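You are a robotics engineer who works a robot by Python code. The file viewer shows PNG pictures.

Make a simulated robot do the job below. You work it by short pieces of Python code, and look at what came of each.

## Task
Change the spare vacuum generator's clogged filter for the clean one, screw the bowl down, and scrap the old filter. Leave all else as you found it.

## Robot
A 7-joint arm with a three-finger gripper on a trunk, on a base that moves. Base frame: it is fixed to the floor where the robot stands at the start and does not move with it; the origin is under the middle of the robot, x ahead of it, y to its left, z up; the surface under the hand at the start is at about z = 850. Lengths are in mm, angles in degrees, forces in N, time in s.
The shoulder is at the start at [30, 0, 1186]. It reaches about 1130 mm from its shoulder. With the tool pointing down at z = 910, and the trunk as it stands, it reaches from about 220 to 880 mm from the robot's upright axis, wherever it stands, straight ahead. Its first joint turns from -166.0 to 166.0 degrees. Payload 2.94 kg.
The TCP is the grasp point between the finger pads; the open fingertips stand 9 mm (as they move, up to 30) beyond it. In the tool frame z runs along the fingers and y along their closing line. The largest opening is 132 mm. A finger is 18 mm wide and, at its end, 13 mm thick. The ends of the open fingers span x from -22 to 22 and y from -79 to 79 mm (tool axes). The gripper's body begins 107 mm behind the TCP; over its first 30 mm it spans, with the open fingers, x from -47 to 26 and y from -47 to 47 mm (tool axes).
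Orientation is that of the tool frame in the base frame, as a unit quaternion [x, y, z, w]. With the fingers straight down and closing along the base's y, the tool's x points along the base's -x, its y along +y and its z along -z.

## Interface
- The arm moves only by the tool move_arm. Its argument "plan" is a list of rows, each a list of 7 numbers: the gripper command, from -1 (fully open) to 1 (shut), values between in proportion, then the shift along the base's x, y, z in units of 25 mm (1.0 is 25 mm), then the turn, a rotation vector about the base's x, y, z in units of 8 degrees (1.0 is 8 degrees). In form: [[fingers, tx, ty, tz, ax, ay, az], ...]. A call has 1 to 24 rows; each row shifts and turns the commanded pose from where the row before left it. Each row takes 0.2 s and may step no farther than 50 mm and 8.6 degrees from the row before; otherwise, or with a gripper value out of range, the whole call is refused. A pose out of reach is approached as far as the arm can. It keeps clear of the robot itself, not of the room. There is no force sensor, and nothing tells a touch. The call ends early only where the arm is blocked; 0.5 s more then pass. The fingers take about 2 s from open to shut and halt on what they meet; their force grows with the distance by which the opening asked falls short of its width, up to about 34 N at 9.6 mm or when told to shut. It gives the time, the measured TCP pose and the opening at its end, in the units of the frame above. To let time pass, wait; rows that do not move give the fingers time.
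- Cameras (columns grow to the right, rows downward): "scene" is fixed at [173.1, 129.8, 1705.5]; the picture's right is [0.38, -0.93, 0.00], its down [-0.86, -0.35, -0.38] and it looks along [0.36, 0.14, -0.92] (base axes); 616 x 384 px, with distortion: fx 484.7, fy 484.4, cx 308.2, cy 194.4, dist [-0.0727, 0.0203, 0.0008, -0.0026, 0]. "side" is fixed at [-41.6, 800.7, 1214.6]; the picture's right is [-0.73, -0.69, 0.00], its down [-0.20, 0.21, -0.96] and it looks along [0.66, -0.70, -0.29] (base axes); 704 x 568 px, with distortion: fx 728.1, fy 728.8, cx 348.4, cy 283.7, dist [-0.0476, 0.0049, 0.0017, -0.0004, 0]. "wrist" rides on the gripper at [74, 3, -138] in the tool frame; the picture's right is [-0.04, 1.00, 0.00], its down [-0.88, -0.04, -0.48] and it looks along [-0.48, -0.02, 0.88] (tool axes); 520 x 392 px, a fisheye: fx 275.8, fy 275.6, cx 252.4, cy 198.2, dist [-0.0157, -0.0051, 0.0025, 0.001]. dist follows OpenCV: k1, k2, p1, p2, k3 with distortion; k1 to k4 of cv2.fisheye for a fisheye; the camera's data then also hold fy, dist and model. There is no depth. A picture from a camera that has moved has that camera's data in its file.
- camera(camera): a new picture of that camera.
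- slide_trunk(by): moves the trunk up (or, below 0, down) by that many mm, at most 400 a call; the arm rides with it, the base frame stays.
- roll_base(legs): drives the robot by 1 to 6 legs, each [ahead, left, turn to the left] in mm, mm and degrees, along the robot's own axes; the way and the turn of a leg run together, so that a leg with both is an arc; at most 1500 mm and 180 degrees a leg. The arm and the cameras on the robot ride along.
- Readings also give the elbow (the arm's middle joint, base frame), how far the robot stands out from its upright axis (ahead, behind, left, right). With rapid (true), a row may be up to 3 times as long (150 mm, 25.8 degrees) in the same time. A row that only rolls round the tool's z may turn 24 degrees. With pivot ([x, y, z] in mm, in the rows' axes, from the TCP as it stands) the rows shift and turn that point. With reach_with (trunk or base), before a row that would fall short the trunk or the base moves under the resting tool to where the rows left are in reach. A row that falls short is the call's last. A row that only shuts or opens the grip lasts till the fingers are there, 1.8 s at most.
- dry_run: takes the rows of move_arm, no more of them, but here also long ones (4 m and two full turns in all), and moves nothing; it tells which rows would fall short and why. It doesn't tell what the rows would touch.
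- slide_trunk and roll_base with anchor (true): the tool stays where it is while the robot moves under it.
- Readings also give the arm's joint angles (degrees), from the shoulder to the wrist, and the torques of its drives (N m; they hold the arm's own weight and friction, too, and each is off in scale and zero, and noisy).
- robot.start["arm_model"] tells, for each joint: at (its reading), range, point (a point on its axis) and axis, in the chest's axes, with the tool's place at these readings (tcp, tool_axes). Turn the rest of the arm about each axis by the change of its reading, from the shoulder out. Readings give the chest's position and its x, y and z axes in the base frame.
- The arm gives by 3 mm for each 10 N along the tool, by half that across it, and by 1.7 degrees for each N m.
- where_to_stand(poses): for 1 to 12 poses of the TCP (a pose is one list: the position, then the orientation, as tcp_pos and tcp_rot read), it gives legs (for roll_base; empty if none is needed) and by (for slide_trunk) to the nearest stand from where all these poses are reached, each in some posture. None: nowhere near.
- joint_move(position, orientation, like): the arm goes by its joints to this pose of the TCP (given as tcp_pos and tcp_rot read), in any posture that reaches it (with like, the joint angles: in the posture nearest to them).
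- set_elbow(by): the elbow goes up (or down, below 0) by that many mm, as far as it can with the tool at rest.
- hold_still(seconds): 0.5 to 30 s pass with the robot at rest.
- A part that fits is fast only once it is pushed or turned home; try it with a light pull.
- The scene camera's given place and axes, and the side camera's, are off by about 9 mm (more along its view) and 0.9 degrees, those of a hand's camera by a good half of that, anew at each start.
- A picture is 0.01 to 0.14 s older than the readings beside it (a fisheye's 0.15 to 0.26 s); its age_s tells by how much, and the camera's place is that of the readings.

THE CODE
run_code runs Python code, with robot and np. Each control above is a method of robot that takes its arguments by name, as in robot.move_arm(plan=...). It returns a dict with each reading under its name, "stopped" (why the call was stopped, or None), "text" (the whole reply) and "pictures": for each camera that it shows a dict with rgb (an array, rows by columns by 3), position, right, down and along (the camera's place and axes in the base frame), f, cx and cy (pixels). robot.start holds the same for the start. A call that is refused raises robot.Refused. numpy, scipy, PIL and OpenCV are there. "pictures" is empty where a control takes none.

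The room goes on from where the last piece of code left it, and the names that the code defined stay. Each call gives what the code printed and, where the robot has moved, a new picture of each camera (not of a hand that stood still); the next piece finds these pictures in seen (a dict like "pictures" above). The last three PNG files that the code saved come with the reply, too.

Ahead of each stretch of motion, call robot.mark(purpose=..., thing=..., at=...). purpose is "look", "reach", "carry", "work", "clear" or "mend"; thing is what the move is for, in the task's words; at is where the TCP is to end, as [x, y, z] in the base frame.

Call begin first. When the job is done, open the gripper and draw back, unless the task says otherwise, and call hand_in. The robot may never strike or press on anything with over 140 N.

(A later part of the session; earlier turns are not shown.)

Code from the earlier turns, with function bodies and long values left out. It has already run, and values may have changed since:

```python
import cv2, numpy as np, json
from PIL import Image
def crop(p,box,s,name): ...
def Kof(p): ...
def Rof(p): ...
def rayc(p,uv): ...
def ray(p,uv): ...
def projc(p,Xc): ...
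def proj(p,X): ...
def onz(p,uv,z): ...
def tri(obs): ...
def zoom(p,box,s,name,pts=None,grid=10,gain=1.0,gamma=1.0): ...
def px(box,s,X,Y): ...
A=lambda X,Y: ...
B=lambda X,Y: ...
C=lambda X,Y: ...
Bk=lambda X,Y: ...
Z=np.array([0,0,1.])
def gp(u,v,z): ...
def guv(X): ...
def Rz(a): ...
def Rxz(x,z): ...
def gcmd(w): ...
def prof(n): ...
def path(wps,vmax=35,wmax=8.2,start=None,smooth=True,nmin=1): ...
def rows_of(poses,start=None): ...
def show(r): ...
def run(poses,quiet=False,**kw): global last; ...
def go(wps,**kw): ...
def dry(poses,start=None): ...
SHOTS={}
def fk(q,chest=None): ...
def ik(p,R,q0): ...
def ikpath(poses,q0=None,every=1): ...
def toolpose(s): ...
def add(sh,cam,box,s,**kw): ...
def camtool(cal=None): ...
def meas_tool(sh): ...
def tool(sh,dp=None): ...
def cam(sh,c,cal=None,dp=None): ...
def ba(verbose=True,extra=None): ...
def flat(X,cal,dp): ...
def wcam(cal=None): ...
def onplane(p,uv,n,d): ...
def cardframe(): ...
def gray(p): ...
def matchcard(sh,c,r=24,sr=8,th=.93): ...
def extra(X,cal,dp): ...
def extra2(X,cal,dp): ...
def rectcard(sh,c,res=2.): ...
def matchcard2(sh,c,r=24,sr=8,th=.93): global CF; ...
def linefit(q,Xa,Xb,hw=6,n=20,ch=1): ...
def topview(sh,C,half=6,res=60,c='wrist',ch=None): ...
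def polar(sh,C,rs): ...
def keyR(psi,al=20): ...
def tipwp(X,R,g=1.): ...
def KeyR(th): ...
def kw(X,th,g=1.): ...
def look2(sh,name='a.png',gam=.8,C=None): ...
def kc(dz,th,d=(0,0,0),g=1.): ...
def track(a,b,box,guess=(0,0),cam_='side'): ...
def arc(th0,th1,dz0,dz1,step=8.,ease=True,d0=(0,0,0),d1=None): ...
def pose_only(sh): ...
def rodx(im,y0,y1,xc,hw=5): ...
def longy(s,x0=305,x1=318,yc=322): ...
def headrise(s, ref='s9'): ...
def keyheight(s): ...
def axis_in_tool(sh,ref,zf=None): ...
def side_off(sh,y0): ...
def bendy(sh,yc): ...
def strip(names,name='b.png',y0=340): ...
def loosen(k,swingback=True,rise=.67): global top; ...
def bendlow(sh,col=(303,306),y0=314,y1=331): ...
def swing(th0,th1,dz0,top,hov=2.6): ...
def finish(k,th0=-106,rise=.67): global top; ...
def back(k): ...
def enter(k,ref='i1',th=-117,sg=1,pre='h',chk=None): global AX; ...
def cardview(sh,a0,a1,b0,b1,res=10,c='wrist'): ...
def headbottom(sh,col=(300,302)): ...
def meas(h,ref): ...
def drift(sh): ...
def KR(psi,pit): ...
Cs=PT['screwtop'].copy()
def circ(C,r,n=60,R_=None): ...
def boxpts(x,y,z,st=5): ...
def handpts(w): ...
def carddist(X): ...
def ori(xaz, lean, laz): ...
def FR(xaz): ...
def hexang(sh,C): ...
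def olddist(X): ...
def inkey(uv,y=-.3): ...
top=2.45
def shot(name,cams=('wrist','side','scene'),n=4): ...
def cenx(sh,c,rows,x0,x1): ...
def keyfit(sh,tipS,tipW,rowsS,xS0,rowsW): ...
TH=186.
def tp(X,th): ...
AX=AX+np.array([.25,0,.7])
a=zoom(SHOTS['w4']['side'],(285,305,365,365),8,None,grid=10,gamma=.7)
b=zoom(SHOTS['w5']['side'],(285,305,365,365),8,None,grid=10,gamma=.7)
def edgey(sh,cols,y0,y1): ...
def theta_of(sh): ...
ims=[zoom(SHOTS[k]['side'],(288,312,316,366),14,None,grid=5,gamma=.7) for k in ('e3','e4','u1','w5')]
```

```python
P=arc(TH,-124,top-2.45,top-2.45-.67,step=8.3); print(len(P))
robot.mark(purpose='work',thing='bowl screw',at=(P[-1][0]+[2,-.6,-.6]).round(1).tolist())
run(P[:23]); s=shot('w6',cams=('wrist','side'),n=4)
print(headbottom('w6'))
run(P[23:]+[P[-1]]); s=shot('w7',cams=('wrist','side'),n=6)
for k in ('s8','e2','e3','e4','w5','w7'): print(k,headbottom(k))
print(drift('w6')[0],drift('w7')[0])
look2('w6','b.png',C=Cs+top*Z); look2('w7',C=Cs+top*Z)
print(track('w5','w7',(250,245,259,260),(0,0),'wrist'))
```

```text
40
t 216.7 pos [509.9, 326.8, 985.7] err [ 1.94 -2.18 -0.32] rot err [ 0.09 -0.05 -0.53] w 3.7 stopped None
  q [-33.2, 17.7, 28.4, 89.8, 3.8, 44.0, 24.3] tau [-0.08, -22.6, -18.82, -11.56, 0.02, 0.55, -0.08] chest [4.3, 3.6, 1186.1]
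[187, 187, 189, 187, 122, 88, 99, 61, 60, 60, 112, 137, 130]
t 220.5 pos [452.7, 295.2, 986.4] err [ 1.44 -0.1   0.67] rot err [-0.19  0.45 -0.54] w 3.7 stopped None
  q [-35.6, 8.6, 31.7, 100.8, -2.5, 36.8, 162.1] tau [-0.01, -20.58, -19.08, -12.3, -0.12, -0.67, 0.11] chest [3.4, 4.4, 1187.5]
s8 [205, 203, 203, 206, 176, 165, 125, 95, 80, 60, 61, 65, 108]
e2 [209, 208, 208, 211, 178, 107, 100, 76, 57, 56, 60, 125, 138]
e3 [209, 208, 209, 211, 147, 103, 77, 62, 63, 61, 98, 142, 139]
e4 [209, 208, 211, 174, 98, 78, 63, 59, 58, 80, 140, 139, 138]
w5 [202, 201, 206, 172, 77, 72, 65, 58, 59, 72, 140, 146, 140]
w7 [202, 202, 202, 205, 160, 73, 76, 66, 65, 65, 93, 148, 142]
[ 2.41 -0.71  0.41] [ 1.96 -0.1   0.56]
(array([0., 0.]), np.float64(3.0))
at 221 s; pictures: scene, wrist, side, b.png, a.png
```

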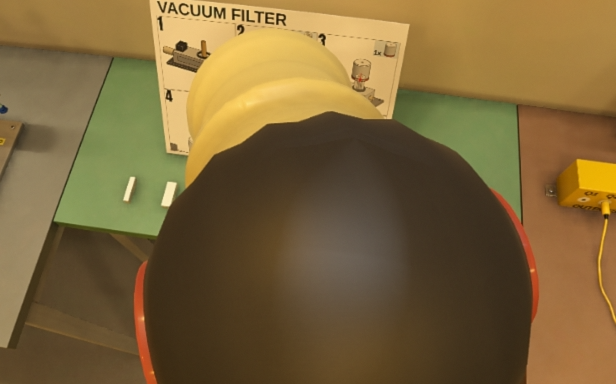

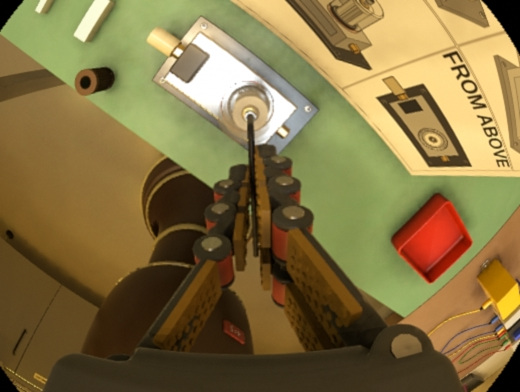

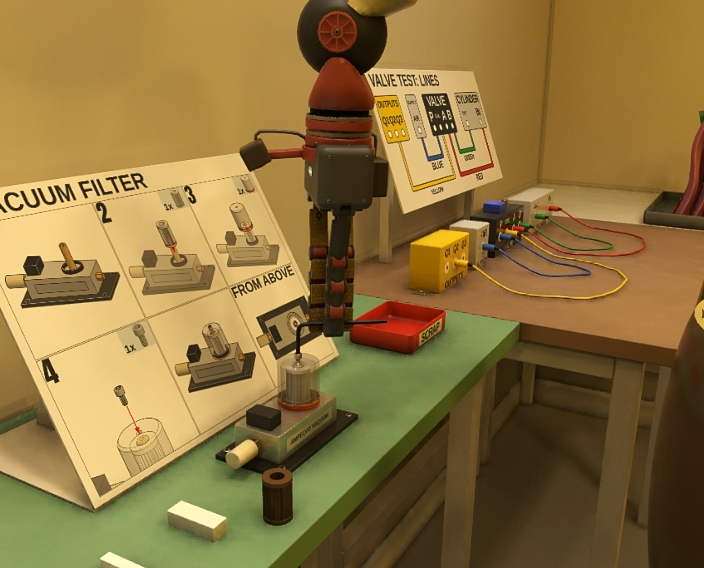

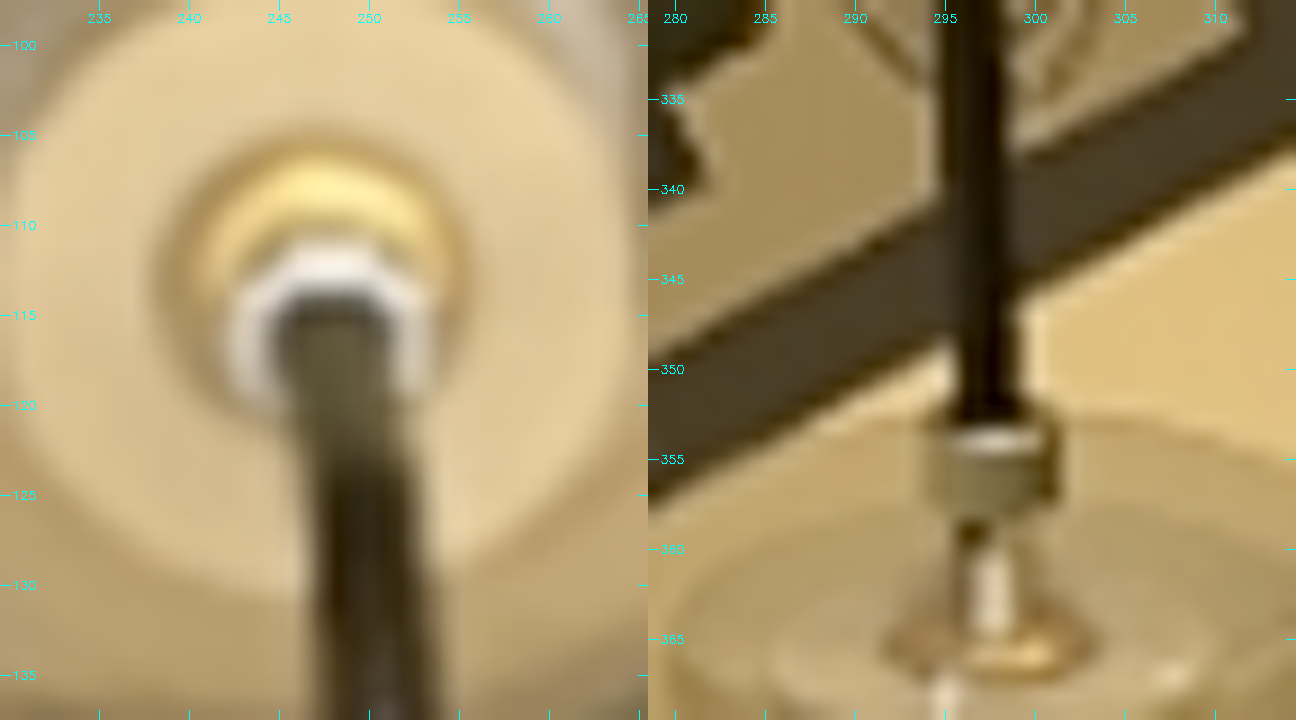

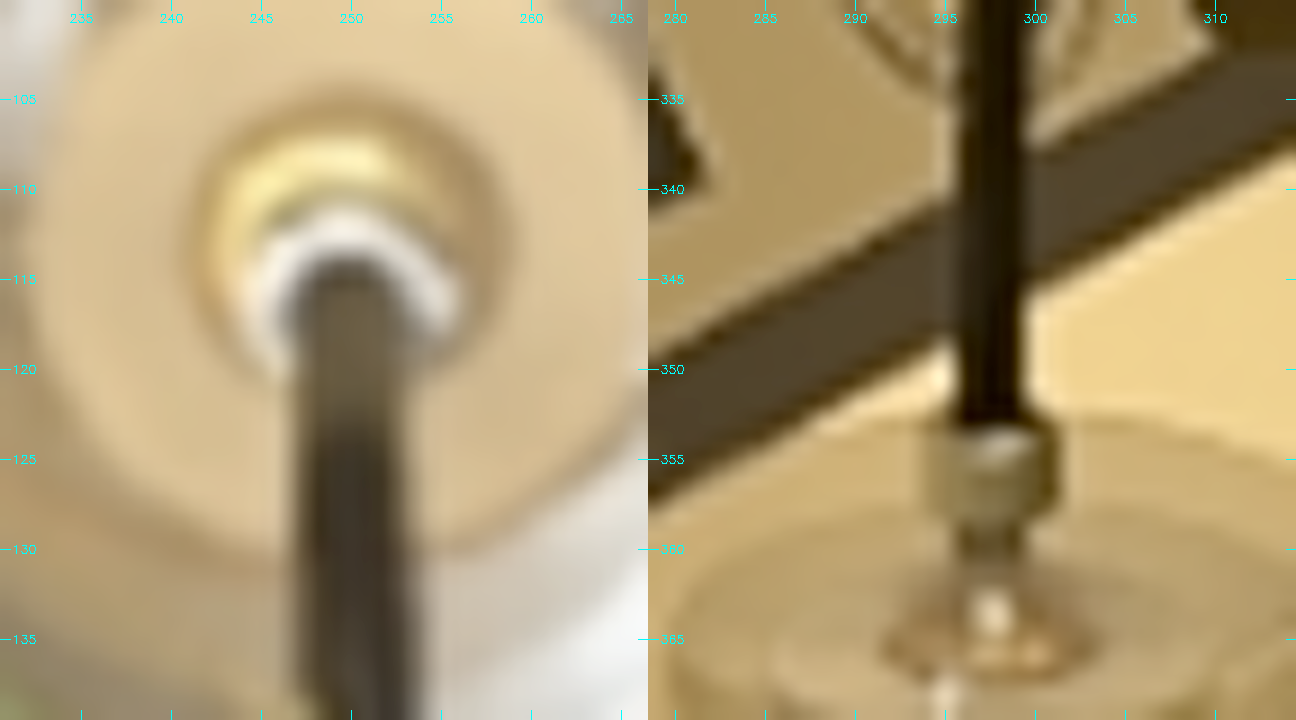

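```python
dzc=top-2.45-.67; top=1.8
P=swing(-124,TH,dzc,top,hov=2.0); print(len(P))
robot.mark(purpose='reach',thing='bowl screw',at=(P[-1][0]+[2,-.6,-.6]).round(1).tolist())
run(P,rapid=True)
def hovercheck(nm):
    s=shot(nm,cams=('wrist','side'),n=6)
    print('drift',drift(nm)[0],'bend',edgey(nm,[301,302,303],312,332),headbottom(nm))
    print('fingers vs w4',track('w4',nm,(312,300,330,336),(0,0)),'washer vs w4',track('w4',nm,(238,101,259,108),(0,0),'wrist'))
    g=gray(SHOTS[nm]['side']); print('rod',[rodx(g,y,y+1,298,5)[0].round(2) for y in (342,344,346,348)],'(w4 298.09 298.09 297.94 297.73)')
    look2(nm,C=Cs+top*Z)
hovercheck('x1')
```

```text
24
t 225.8 pos [436.6, 320.0, 991.3] err [ 0.89 -1.75  1.1 ] rot err [-0.19  0.04 -0.59] w 3.7 stopped None
  q [-39.7, 9.2, 31.8, 98.6, -4.4, 40.4, -142.4] tau [-0.04, -20.18, -17.98, -11.29, -0.22, 0.07, -0.05] chest [3.5, 4.8, 1187.5]
drift [ 0.79 -0.94  0.51] bend [319.24 319.29 319.33] [65, 55, 54, 157, 162, 78, 84, 67, 67, 65, 91, 146, 141]
fingers vs w4 (array([ 0.13, -0.68]), np.float64(7.5)) washer vs w4 (array([-0.72, -1.07]), np.float64(6.2))
rod [np.float64(299.41), np.float64(299.58), np.float64(299.26), np.float64(299.45)] (w4 298.09 298.09 297.94 297.73)
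at 226 s; pictures: scene, wrist, side, a.png
```

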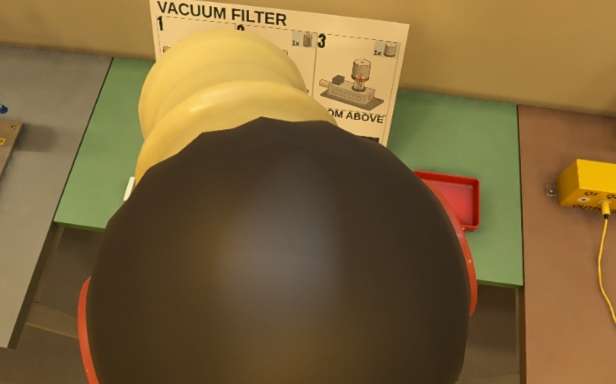

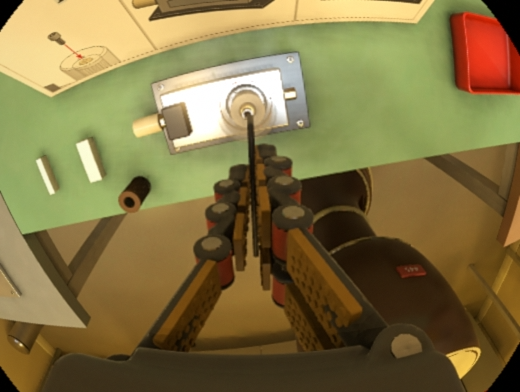

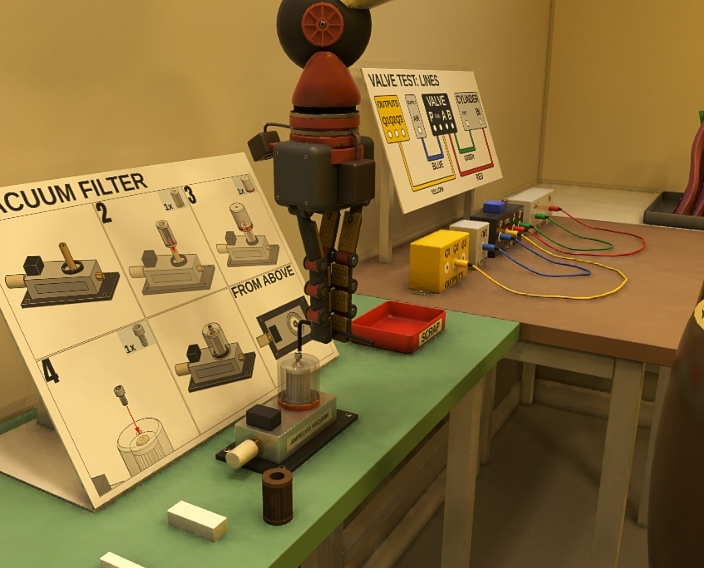

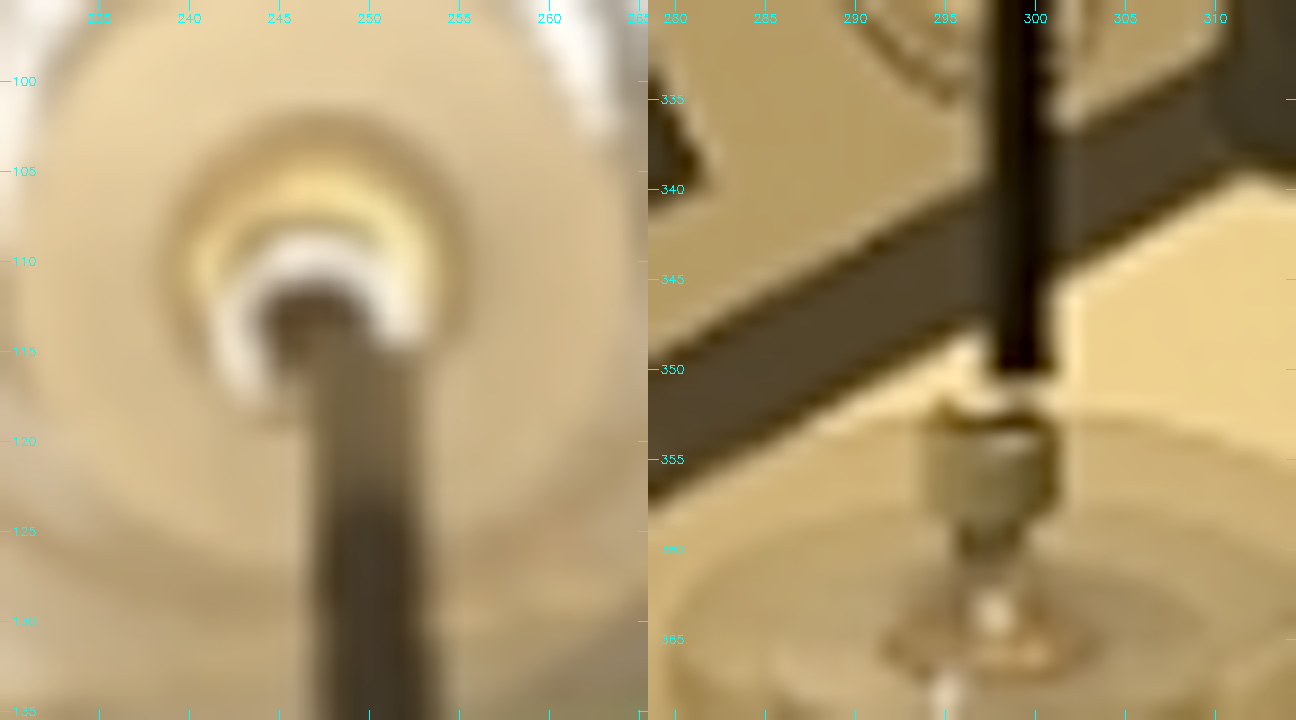

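```python
print([(k,theta_of(k)) for k in SHOTS if 'side' in SHOTS[k] and 'cmd' in SHOTS[k] and -130<theta_of(k)<-100])
for k in SHOTS:
    if 'side' in SHOTS[k] and 'cmd' in SHOTS[k] and -130<theta_of(k)<-100:
        try: print(k,np.round(bendlow(k),2),headbottom(k)[3:])
        except Exception as e: print(k,e)
```

```text
[('s8', -107.0), ('s9', -106.0), ('h1', -116.0), ('i1', -116.0), ('h2', -116.0), ('i2', -116.0), ('h2b', -116.0), ('i2b', -106.0), ('h3', -117.0), ('h3b', -116.0), ('hi3', -106.0), ('h4', -117.0), ('h4b', -116.0), ('hi4', -106.0), ('h5', -117.0), ('h5a', -117.0), ('h5x', -117.0), ('g5', -117.0), ('g5b', -116.0), ('gi5', -106.0), ('g6', -109.0), ('g7', -108.0), ('v1b', -124.0), ('v1c', -124.0), ('w7', -124.0)]
s8 315.26 [206, 176, 165, 125, 95, 80, 60, 61, 65, 108]
s9 326.73 [211, 182, 168, 114, 78, 81, 71, 71, 75, 112]
h1 320.05 [206, 179, 161, 94, 73, 71, 62, 60, 78, 136]
i1 327.14 [212, 184, 163, 95, 83, 70, 62, 60, 79, 136]
h2 320.65 [210, 178, 126, 100, 76, 60, 58, 62, 127, 140]
i2 323.82 [213, 181, 110, 98, 75, 58, 57, 61, 127, 140]
h2b 323.01 [204, 173, 107, 102, 83, 59, 58, 60, 126, 140]
i2b 326.04 [211, 181, 108, 100, 77, 59, 58, 61, 127, 140]
h3 321.57 [93, 124, 95, 80, 63, 64, 62, 100, 142, 139]
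h3b 321.58 [214, 142, 88, 77, 61, 62, 61, 99, 143, 140]
hi3 325.11 [214, 147, 103, 77, 61, 62, 60, 99, 144, 139]
h4 320.97 [181, 108, 94, 70, 62, 62, 82, 142, 141, 138]
h4b 322.48 [176, 103, 75, 67, 59, 59, 80, 141, 141, 138]
hi4 324.67 [174, 68, 69, 66, 59, 59, 81, 141, 141, 138]
h5 321.52 [131, 102, 121, 57, 54, 59, 98, 118, 124, 129]
h5a 319.27 [128, 101, 121, 57, 54, 59, 98, 119, 125, 129]
h5x 319.27 [128, 101, 121, 57, 54, 59, 98, 119, 125, 129]
g5 319.27 [128, 101, 121, 57, 54, 59, 98, 119, 125, 129]
g5b 320.01 [130, 102, 123, 57, 54, 59, 99, 118, 125, 129]
gi5 321.33 [163, 114, 82, 72, 75, 75, 133, 156, 149, 145]
g6 320.99 [143, 99, 94, 62, 63, 64, 110, 147, 133, 133]
g7 322.33 [139, 97, 118, 64, 63, 65, 118, 148, 134, 134]
v1b 324.7 [173, 107, 70, 72, 61, 62, 83, 140, 151, 138]
v1c 319.28 [180, 118, 90, 71, 61, 62, 74, 141, 152, 139]
w7 325.91 [205, 160, 73, 76, 66, 65, 65, 93, 148, 142]
at 226 s; pictures: none, as the robot has not moved
```

```python
AX=AX+np.array([.8,.8,0]); d0=np.array([0,.8,0])
robot.mark(purpose='reach',thing='bowl screw',at=(kc(top+.3,TH,d0)[0]+[1,-1,.3]).round(1).tolist())
run([kc(top+1.2,TH,d0),kc(top+.3,TH,d0),kc(top+.3,TH,d0),kc(top+.3,TH,d0)])
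hovercheck('x2')
```

```text
t 226.7 pos [438.1, 322.2, 990.4] err [ 1.59 -1.15  1.9 ] rot err [-0.19  0.04 -0.7 ] w 3.7 stopped None
  q [-39.8, 9.5, 31.8, 98.4, -4.4, 40.3, -142.3] tau [-0.1, -21.27, -18.15, -11.02, -0.21, 0.02, -0.08] chest [3.4, 4.8, 1187.5]
drift [ 1.98 -0.95  1.18] bend [320.46 320.78 321.55] [209, 208, 208, 212, 160, 72, 74, 63, 64, 64, 91, 146, 140]
fingers vs w4 (array([-1.1, -0. ]), np.float64(4.6)) washer vs w4 (array([0.45, 0.4 ]), np.float64(7.3))
rod [np.float64(297.41), np.float64(297.68), np.float64(297.64), np.float64(297.43)] (w4 298.09 298.09 297.94 297.73)
at 227 s; pictures: scene, wrist, side, a.png
```

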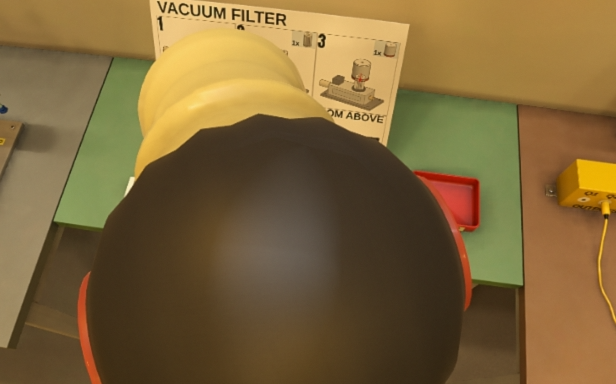

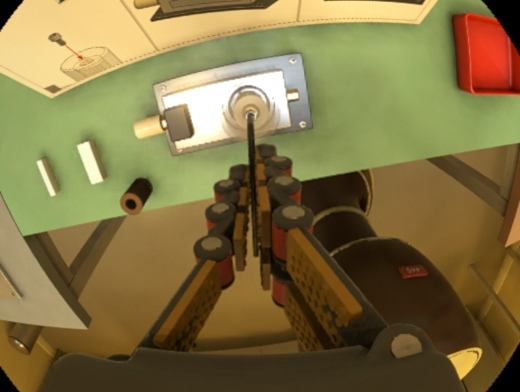

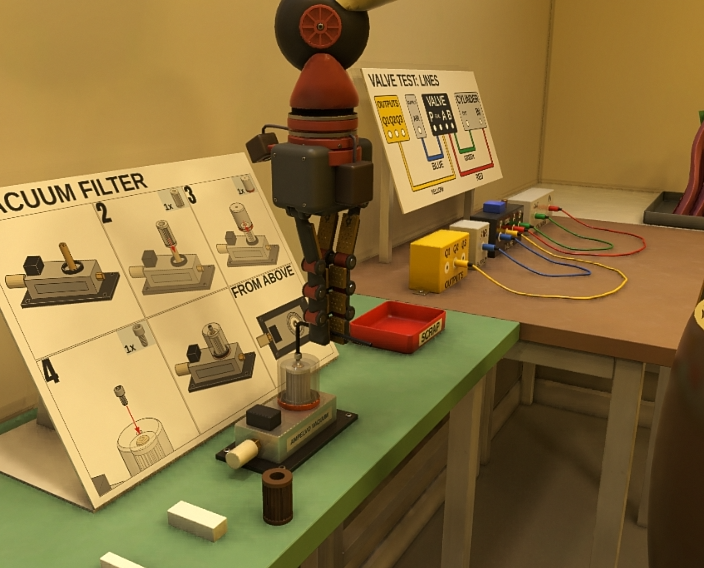

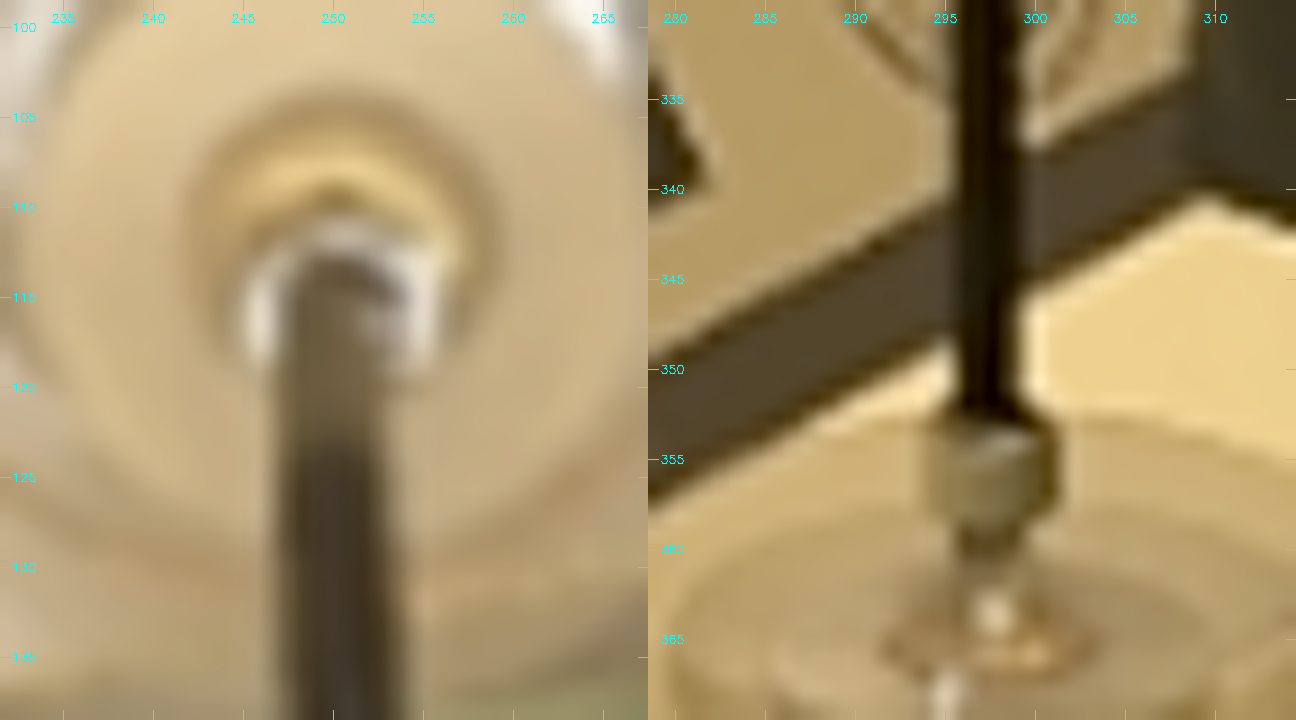

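```python
AX=AX+np.array([-.1,-.2,-.4]); d0=np.array([0,.5,0])
robot.mark(purpose='work',thing='bowl screw',at=(kc(top-2.4,TH,d0)[0]+[2,-1,1]).round(1).tolist())
run([kc(top+.2,TH,d0),kc(top-1.1,TH,d0),kc(top-2.4,TH,d0),kc(top-2.4,TH,d0)])
hovercheck('x3')
```

```text
t 228.2 pos [437.3, 322.6, 987.1] err [ 0.89 -0.25  1.7 ] rot err [-0.19  0.04 -0.7 ] w 3.7 stopped None
  q [-39.8, 9.7, 32.0, 98.4, -4.5, 40.0, -142.1] tau [0.18, -20.98, -17.72, -11.36, -0.11, 0.02, 0.0] chest [3.6, 4.7, 1187.5]
drift [1.29 0.05 1.66] bend [322.86 323.48 324.07] [209, 209, 209, 210, 162, 78, 73, 62, 62, 61, 88, 145, 140]
fingers vs w4 (array([-0.99,  2.4 ]), np.float64(4.4)) washer vs w4 (array([0.22, 0.48]), np.float64(8.8))
rod [np.float64(297.48), np.float64(297.74), np.float64(297.68), np.float64(297.46)] (w4 298.09 298.09 297.94 297.73)
at 228 s; pictures: scene, wrist, side, a.png
```

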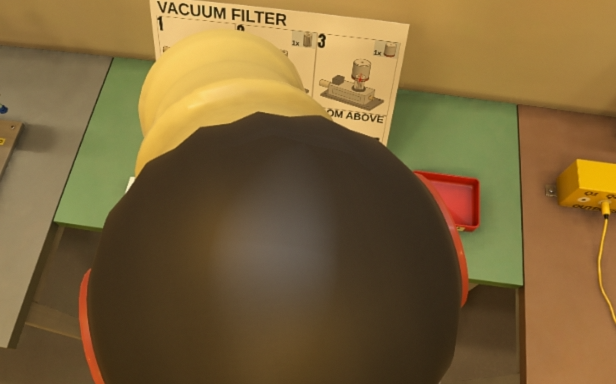

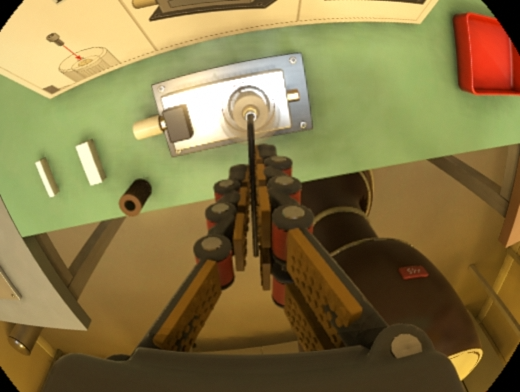

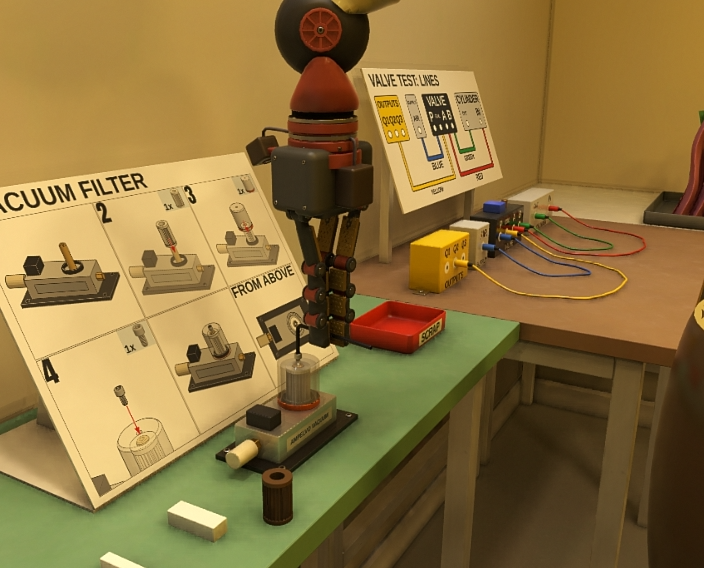

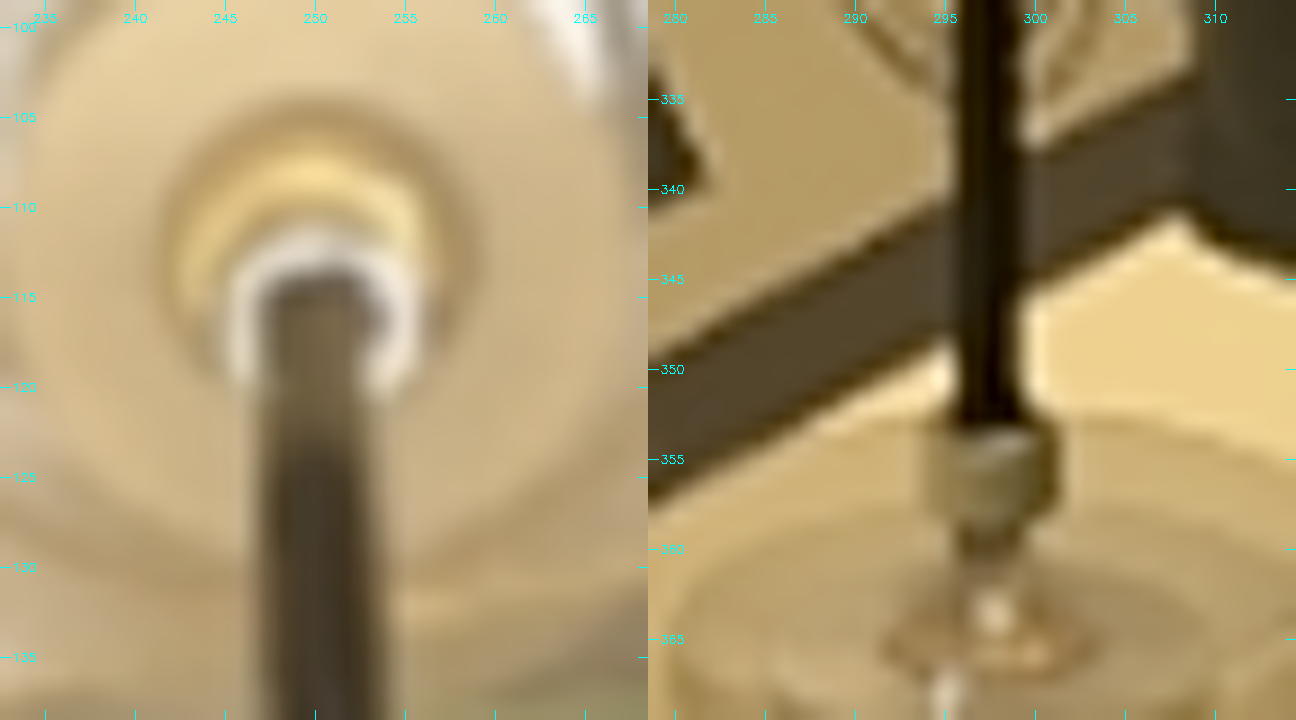

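```python
def stroke(nm,th0,th1,dz0,dz1,d0,d1):
    P=arc(th0,th1,dz0,dz1,step=8.3,d0=d0,d1=d1)
    robot.mark(purpose='work',thing='bowl screw',at=(P[-1][0]+[1.6,-.4,1]).round(1).tolist())
    P=P+[P[-1]]
    if len(P)>24:
        k=len(P)//2+2
        r=run(P[:k]); shot(nm+'m',cams=('wrist','side'),n=4); print(headbottom(nm+'m')); look2(nm+'m','b.png',C=Cs+top*Z)
        if r['stopped']: return
        P=P[k:]
    run(P); shot(nm,cams=('wrist','side'),n=6)
    print(headbottom(nm),'drift',drift(nm)[0]); look2(nm,C=Cs+top*Z)
    print('key end creep',track('w5',nm,(250,245,259,260),(0,0),'wrist'))
stroke('x4',TH,-124,top-2.45,top-2.45-.7,d0,(0,-.5,0))
print(headbottom('e2'),headbottom('i1'),bendlow('x4'))
```

```text
t 233.0 pos [508.3, 334.1, 986.7] err [ 0.55 -0.51  1.73] rot err [ 0.2   0.05 -0.63] w 3.7 stopped None
  q [-33.6, 17.8, 29.3, 88.1, 4.0, 45.1, 16.8] tau [0.06, -24.11, -21.27, -14.56, 0.43, -0.82, 0.0] chest [3.8, 4.0, 1187.5]
[190, 189, 188, 192, 180, 98, 109, 68, 59, 60, 74, 132, 132]
t 237.1 pos [452.7, 294.6, 987.6] err [ 0.74 -0.8   2.95] rot err [-0.22  0.3  -0.95] w 3.7 stopped None
  q [-35.7, 8.0, 32.7, 100.1, -2.8, 37.1, 162.9] tau [0.45, -20.82, -19.0, -13.84, 0.19, -1.48, -0.11] chest [3.2, 4.0, 1187.6]
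[202, 203, 209, 210, 199, 121, 103, 78, 59, 59, 61, 125, 141] drift [ 0.68 -1.18  2.67]
key end creep (array([-0.  ,  0.07]), np.float64(3.6))
[209, 208, 208, 211, 178, 107, 100, 76, 57, 56, 60, 125, 138] [210, 208, 210, 212, 184, 163, 95, 83, 70, 62, 60, 79, 136] 325.2298721820116
at 237 s; pictures: scene, wrist, side, b.png, a.png
```

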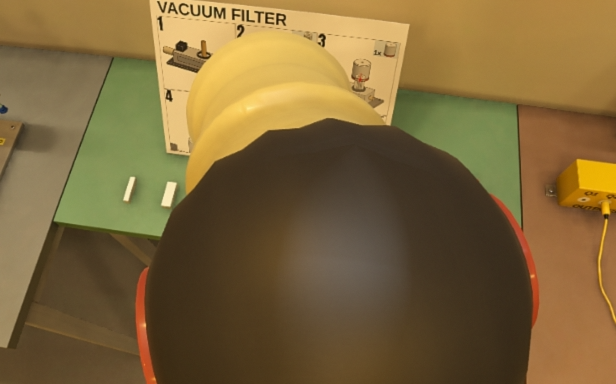

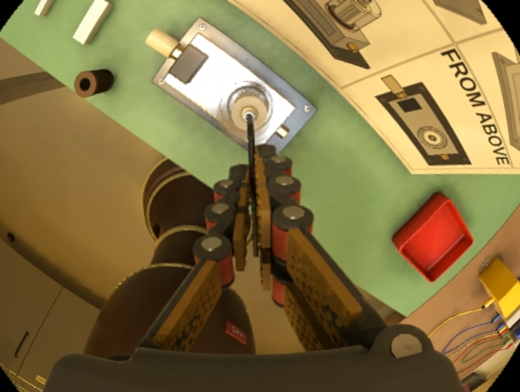

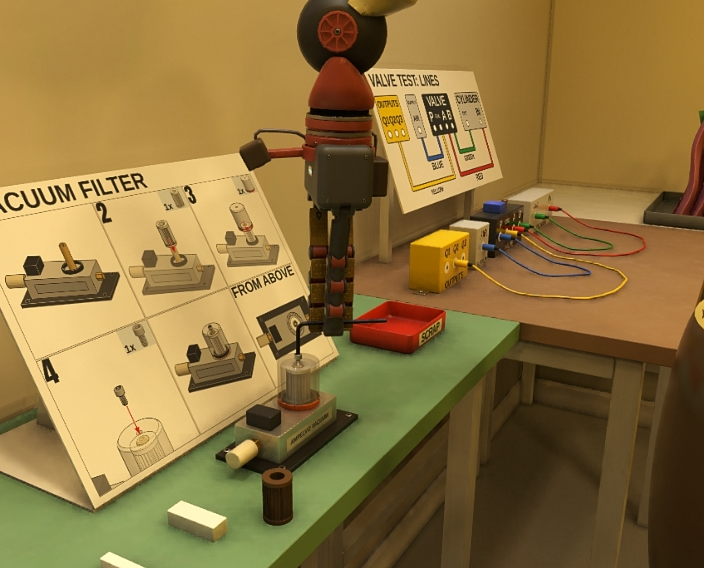

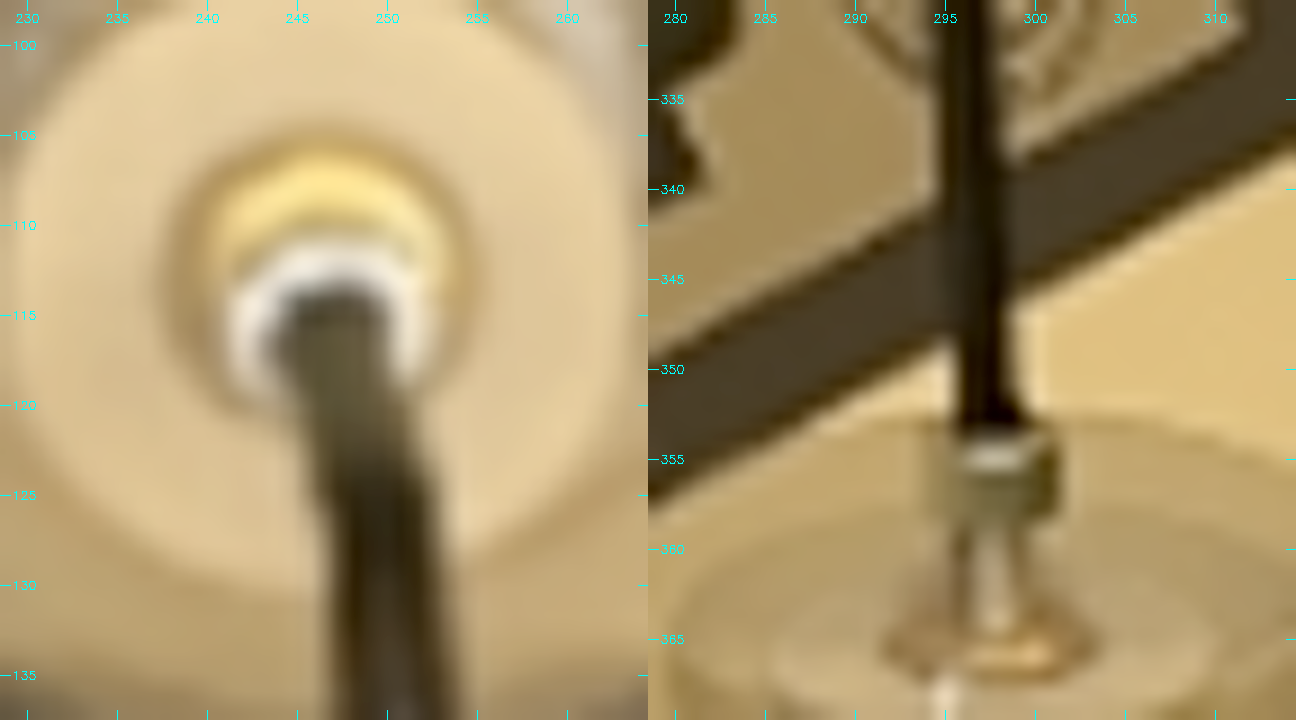

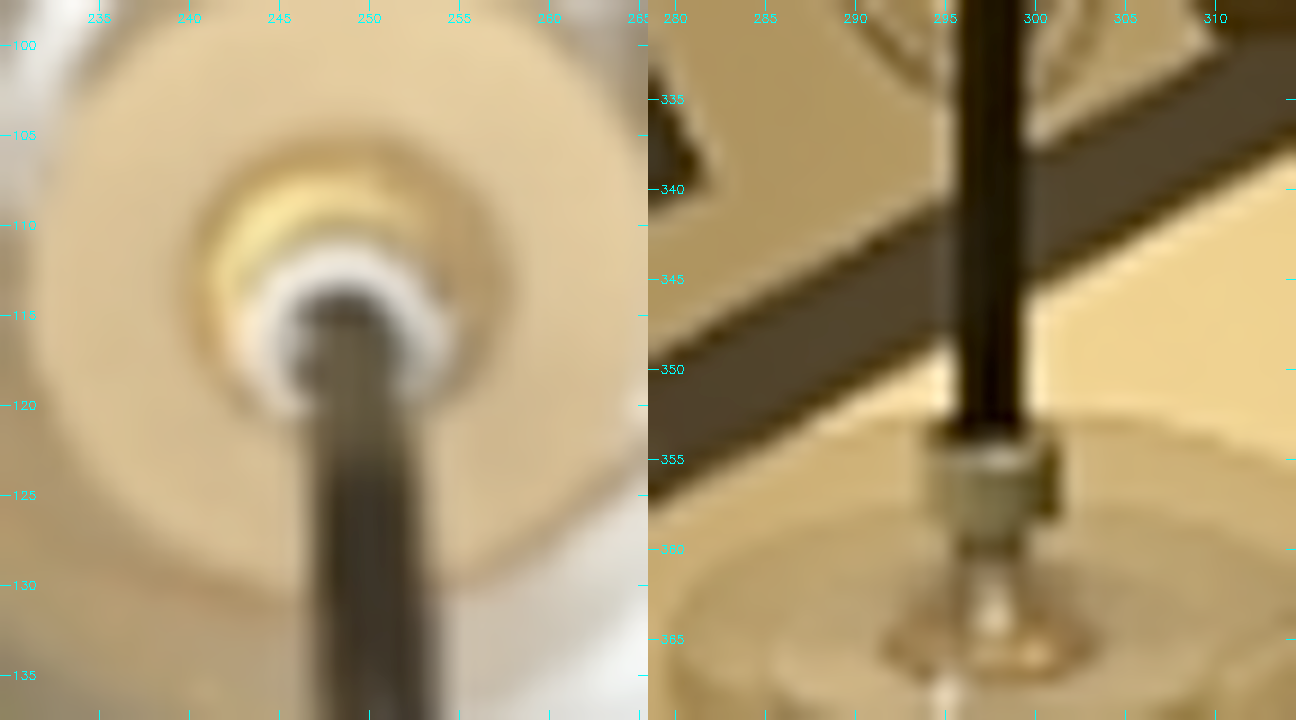

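```python
dzc=top-2.45-.7; top=1.15
AXc=AX.copy()
AX=AX+np.array([-.9,-.8,-1.0]); dzc+=1.0
def swing2(th0,th1,dz0,top,hov,da,db):
    P=swing(th0,th1,dz0,top,hov); n=len(P); da=np.array(da,float); db=np.array(db,float)
    return [(p+da+(db-da)*np.clip((i-2)/(n-8),0,1),R,g) for i,(p,R,g) in enumerate(P)]
dh=np.array([.9,1.3,0])
P=swing2(-124,TH,dzc,top,1.8,(.3,0,0),dh)
robot.mark(purpose='reach',thing='bowl screw',at=(P[-1][0]+[1,-.8,2]).round(1).tolist())
run(P,rapid=True)
hovercheck('y1')
```

```text
t 242.4 pos [437.8, 323.3, 991.0] err [1.39 0.45 3.05] rot err [-0.2   0.26 -0.82] w 3.7 stopped None
  q [-39.7, 8.9, 32.6, 97.8, -4.2, 40.6, -142.4] tau [0.24, -19.89, -19.16, -11.03, -0.1, 0.05, -0.24] chest [3.5, 4.9, 1187.5]
drift [ 1.64 -0.27  2.87] bend [319.2  319.54 319.87] [208, 206, 204, 207, 196, 107, 94, 71, 59, 58, 60, 124, 141]
fingers vs w4 (array([-1.32, -1.67]), np.float64(3.6)) washer vs w4 (array([ 0.  , -0.01]), np.float64(8.7))
rod [np.float64(296.81), np.float64(296.99), np.float64(297.3), np.float64(296.69)] (w4 298.09 298.09 297.94 297.73)
at 242 s; pictures: scene, wrist, side, a.png
```

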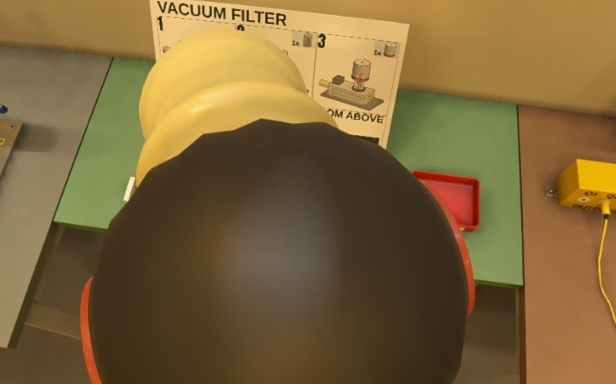

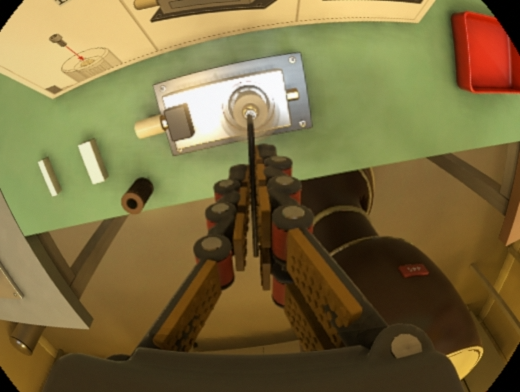

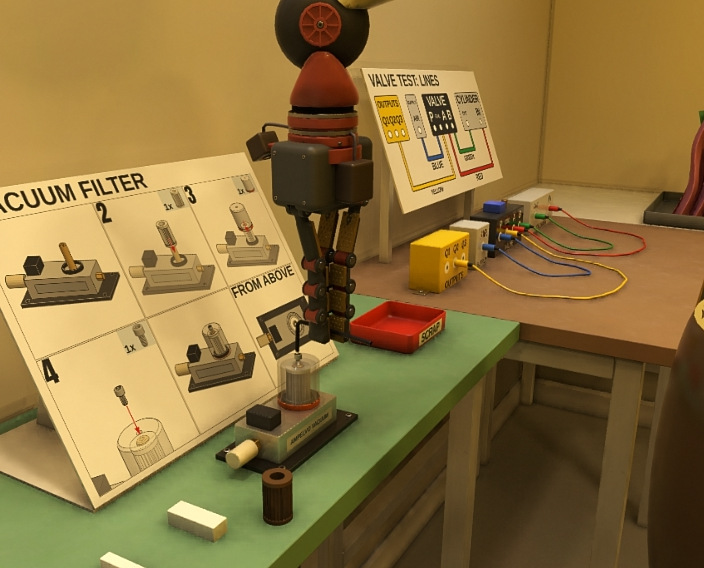

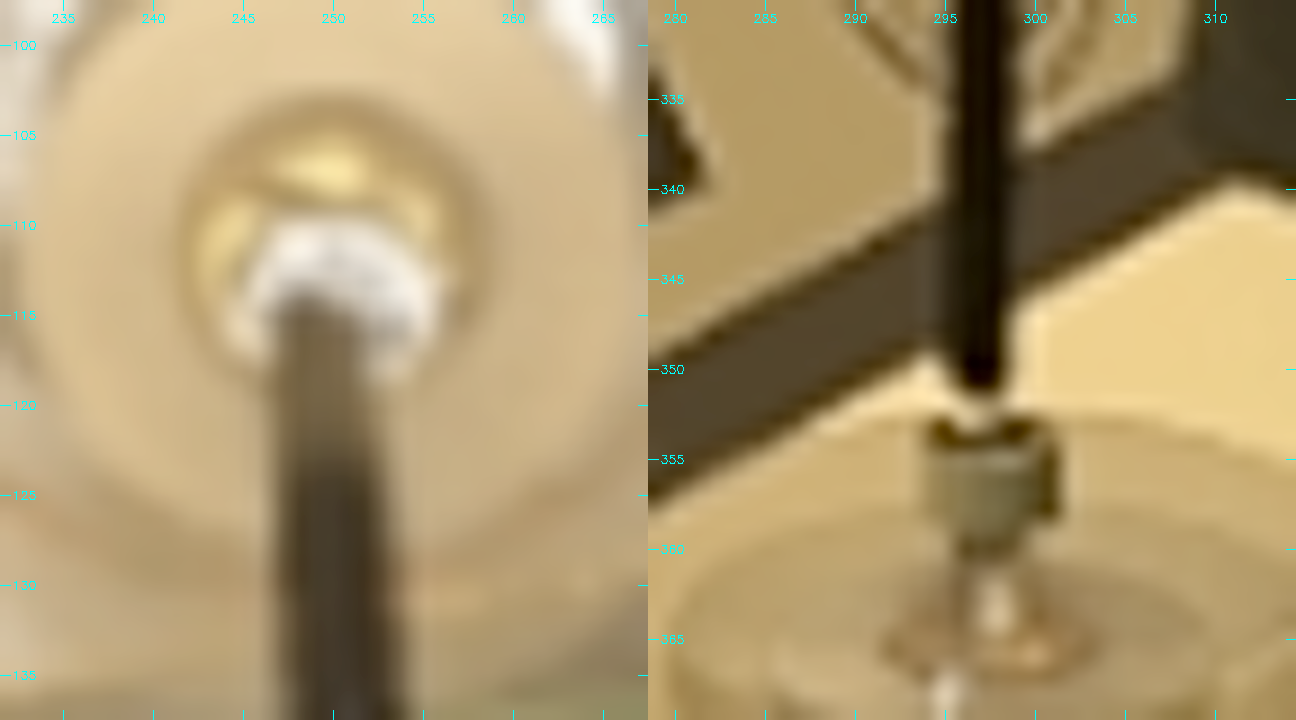

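```python
AX=AX+np.array([0,0,-1.0]); d0=np.array([.85,.3,0])
robot.mark(purpose='reach',thing='bowl screw',at=(kc(top+.1,TH,d0)[0]+[1.5,-.3,2.8]).round(1).tolist())
run([kc(top+1.4,TH,d0),kc(top+.1,TH,d0),kc(top+.1,TH,d0),kc(top+.1,TH,d0)])
hovercheck('y2')
```

```text
t 243.3 pos [437.5, 321.7, 988.5] err [ 1.14 -0.15  3.25] rot err [-0.2   0.15 -0.82] w 3.7 stopped None
  q [-39.7, 9.1, 32.8, 97.8, -4.2, 40.3, -142.2] tau [0.81, -20.36, -18.68, -11.72, -0.13, -0.04, -0.16] chest [3.5, 4.8, 1187.5]
drift [ 1.63 -0.31  3.08] bend [322.29 322.45 322.65] [209, 208, 208, 209, 198, 120, 98, 66, 55, 57, 59, 123, 141]
fingers vs w4 (array([-0.81,  1.41]), np.float64(3.2)) washer vs w4 (array([0.07, 0.32]), np.float64(4.1))
rod [np.float64(297.56), np.float64(297.79), np.float64(297.73), np.float64(297.57)] (w4 298.09 298.09 297.94 297.73)
at 243 s; pictures: scene, wrist, side, a.png
```

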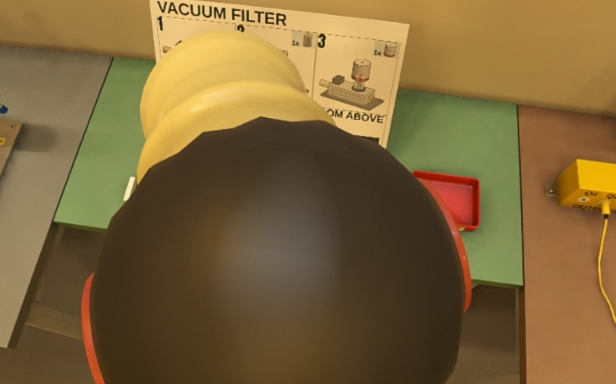

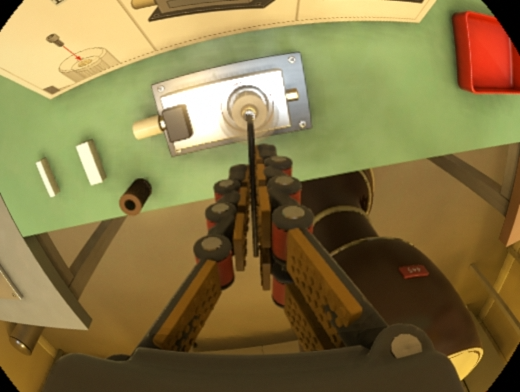

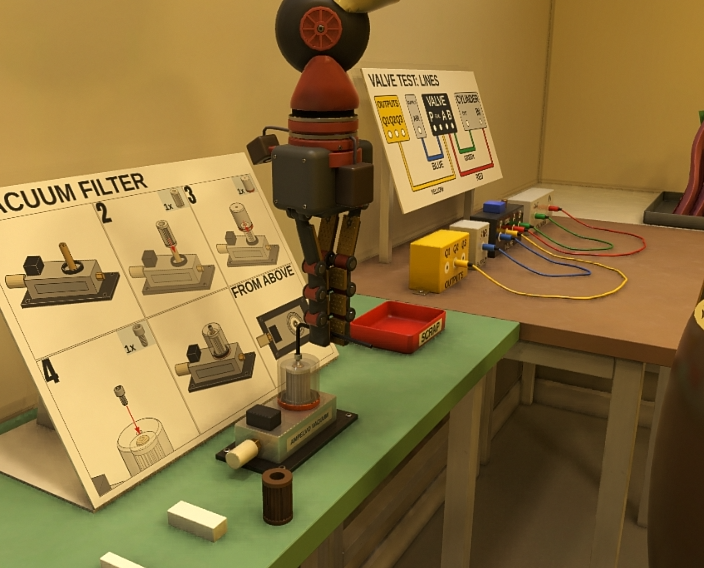

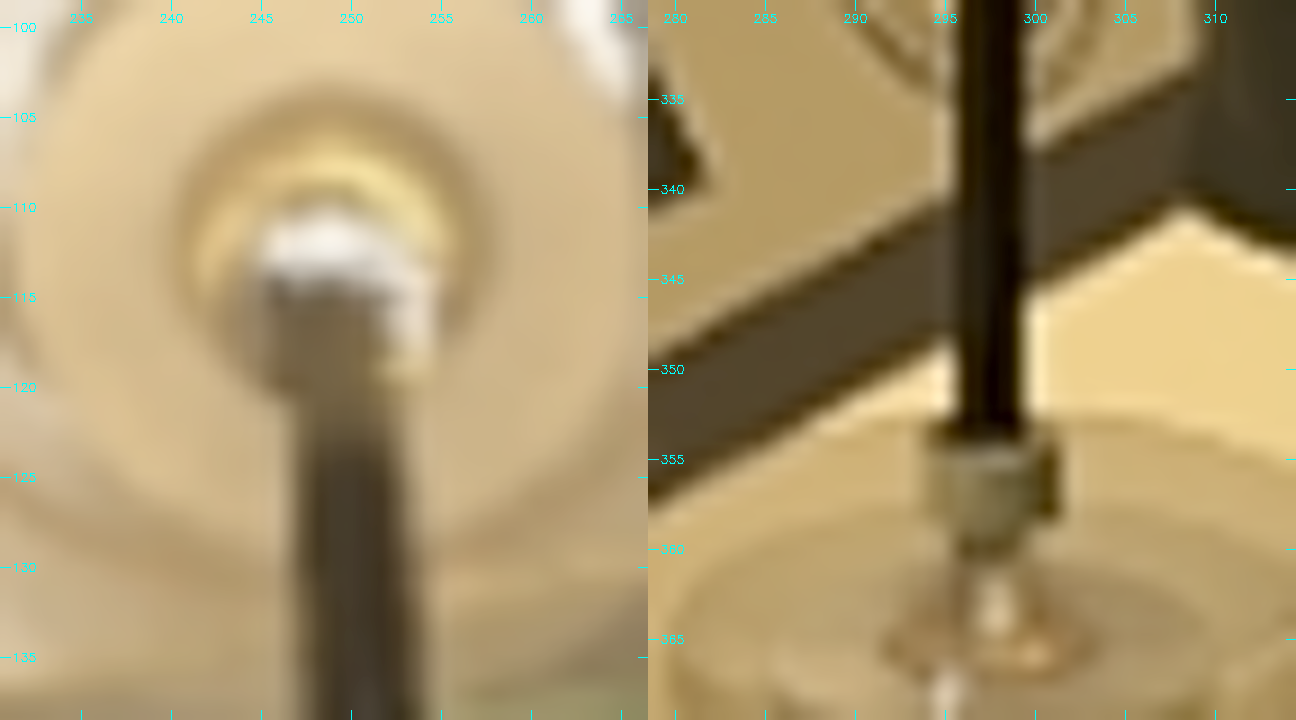

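```python
robot.mark(purpose='work',thing='bowl screw',at=(kc(top-2.2,TH,d0)[0]+[1.5,-.3,2.8]).round(1).tolist())
run([kc(top-1.1,TH,d0+[.1,0,0]),kc(top-2.2,TH,d0+[.1,0,0])])
hovercheck('y3')
b=edgey('y3',[301,302,303],312,332).mean(); print(b)
if b>323.7:
    stroke('y4',TH,-124,top-2.25,top-2.25-.95,d0,(-.1,-.7,0))
    print(headbottom('i1'),headbottom('s8'),bendlow('y4'))
```

```text
t 244.0 pos [437.2, 321.8, 984.5] err [ 0.74 -0.05  1.55] rot err [-0.19  0.15 -0.93] w 3.7 stopped None
  q [-39.7, 9.4, 32.9, 97.7, -4.3, 40.1, -142.1] tau [-0.39, -20.5, -18.04, -12.69, -0.21, -0.34, -0.03] chest [3.3, 4.7, 1187.5]
drift [1.06 0.25 1.83] bend [323.94 325.02 325.13] [208, 207, 208, 209, 197, 120, 98, 66, 56, 55, 58, 123, 141]
fingers vs w4 (array([ 1.81, -0.61]), np.float64(11.6)) washer vs w4 (array([-0.42,  0.73]), np.float64(8.7))
rod [np.float64(297.56), np.float64(297.77), np.float64(297.7), np.float64(297.55)] (w4 298.09 298.09 297.94 297.73)
324.6984186048309
t 249.0 pos [509.6, 335.0, 985.3] err [2.42 1.39 2.92] rot err [-0.15  0.11 -0.4 ] w 3.7 stopped None
  q [-33.6, 18.4, 28.6, 88.6, 3.8, 45.1, 16.8] tau [-0.16, -25.35, -19.97, -13.44, 0.13, -0.71, 0.02] chest [4.6, 3.9, 1187.1]
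[189, 187, 187, 189, 183, 118, 88, 80, 61, 61, 60, 93, 130]
t 252.9 pos [453.2, 293.6, 985.2] err [ 2.24 -0.8   3.25] rot err [-0.02 -0.11 -0.63] w 3.7 stopped None
  q [-35.6, 8.0, 32.3, 101.1, -2.7, 35.9, 162.3] tau [1.54, -21.46, -17.76, -11.1, -0.31, 0.23, -0.1] chest [4.1, 4.2, 1187.1]
[202, 201, 202, 203, 192, 153, 92, 79, 65, 56, 55, 76, 136] drift [ 2.5  -0.43  2.53]
key end creep (array([-0.  ,  0.29]), np.float64(4.0))
[210, 208, 210, 212, 184, 163, 95, 83, 70, 62, 60, 79, 136] [205, 203, 203, 206, 176, 165, 125, 95, 80, 60, 61, 65, 108] 326.6912089586258
at 253 s; pictures: scene, wrist, side, b.png, a.png
```

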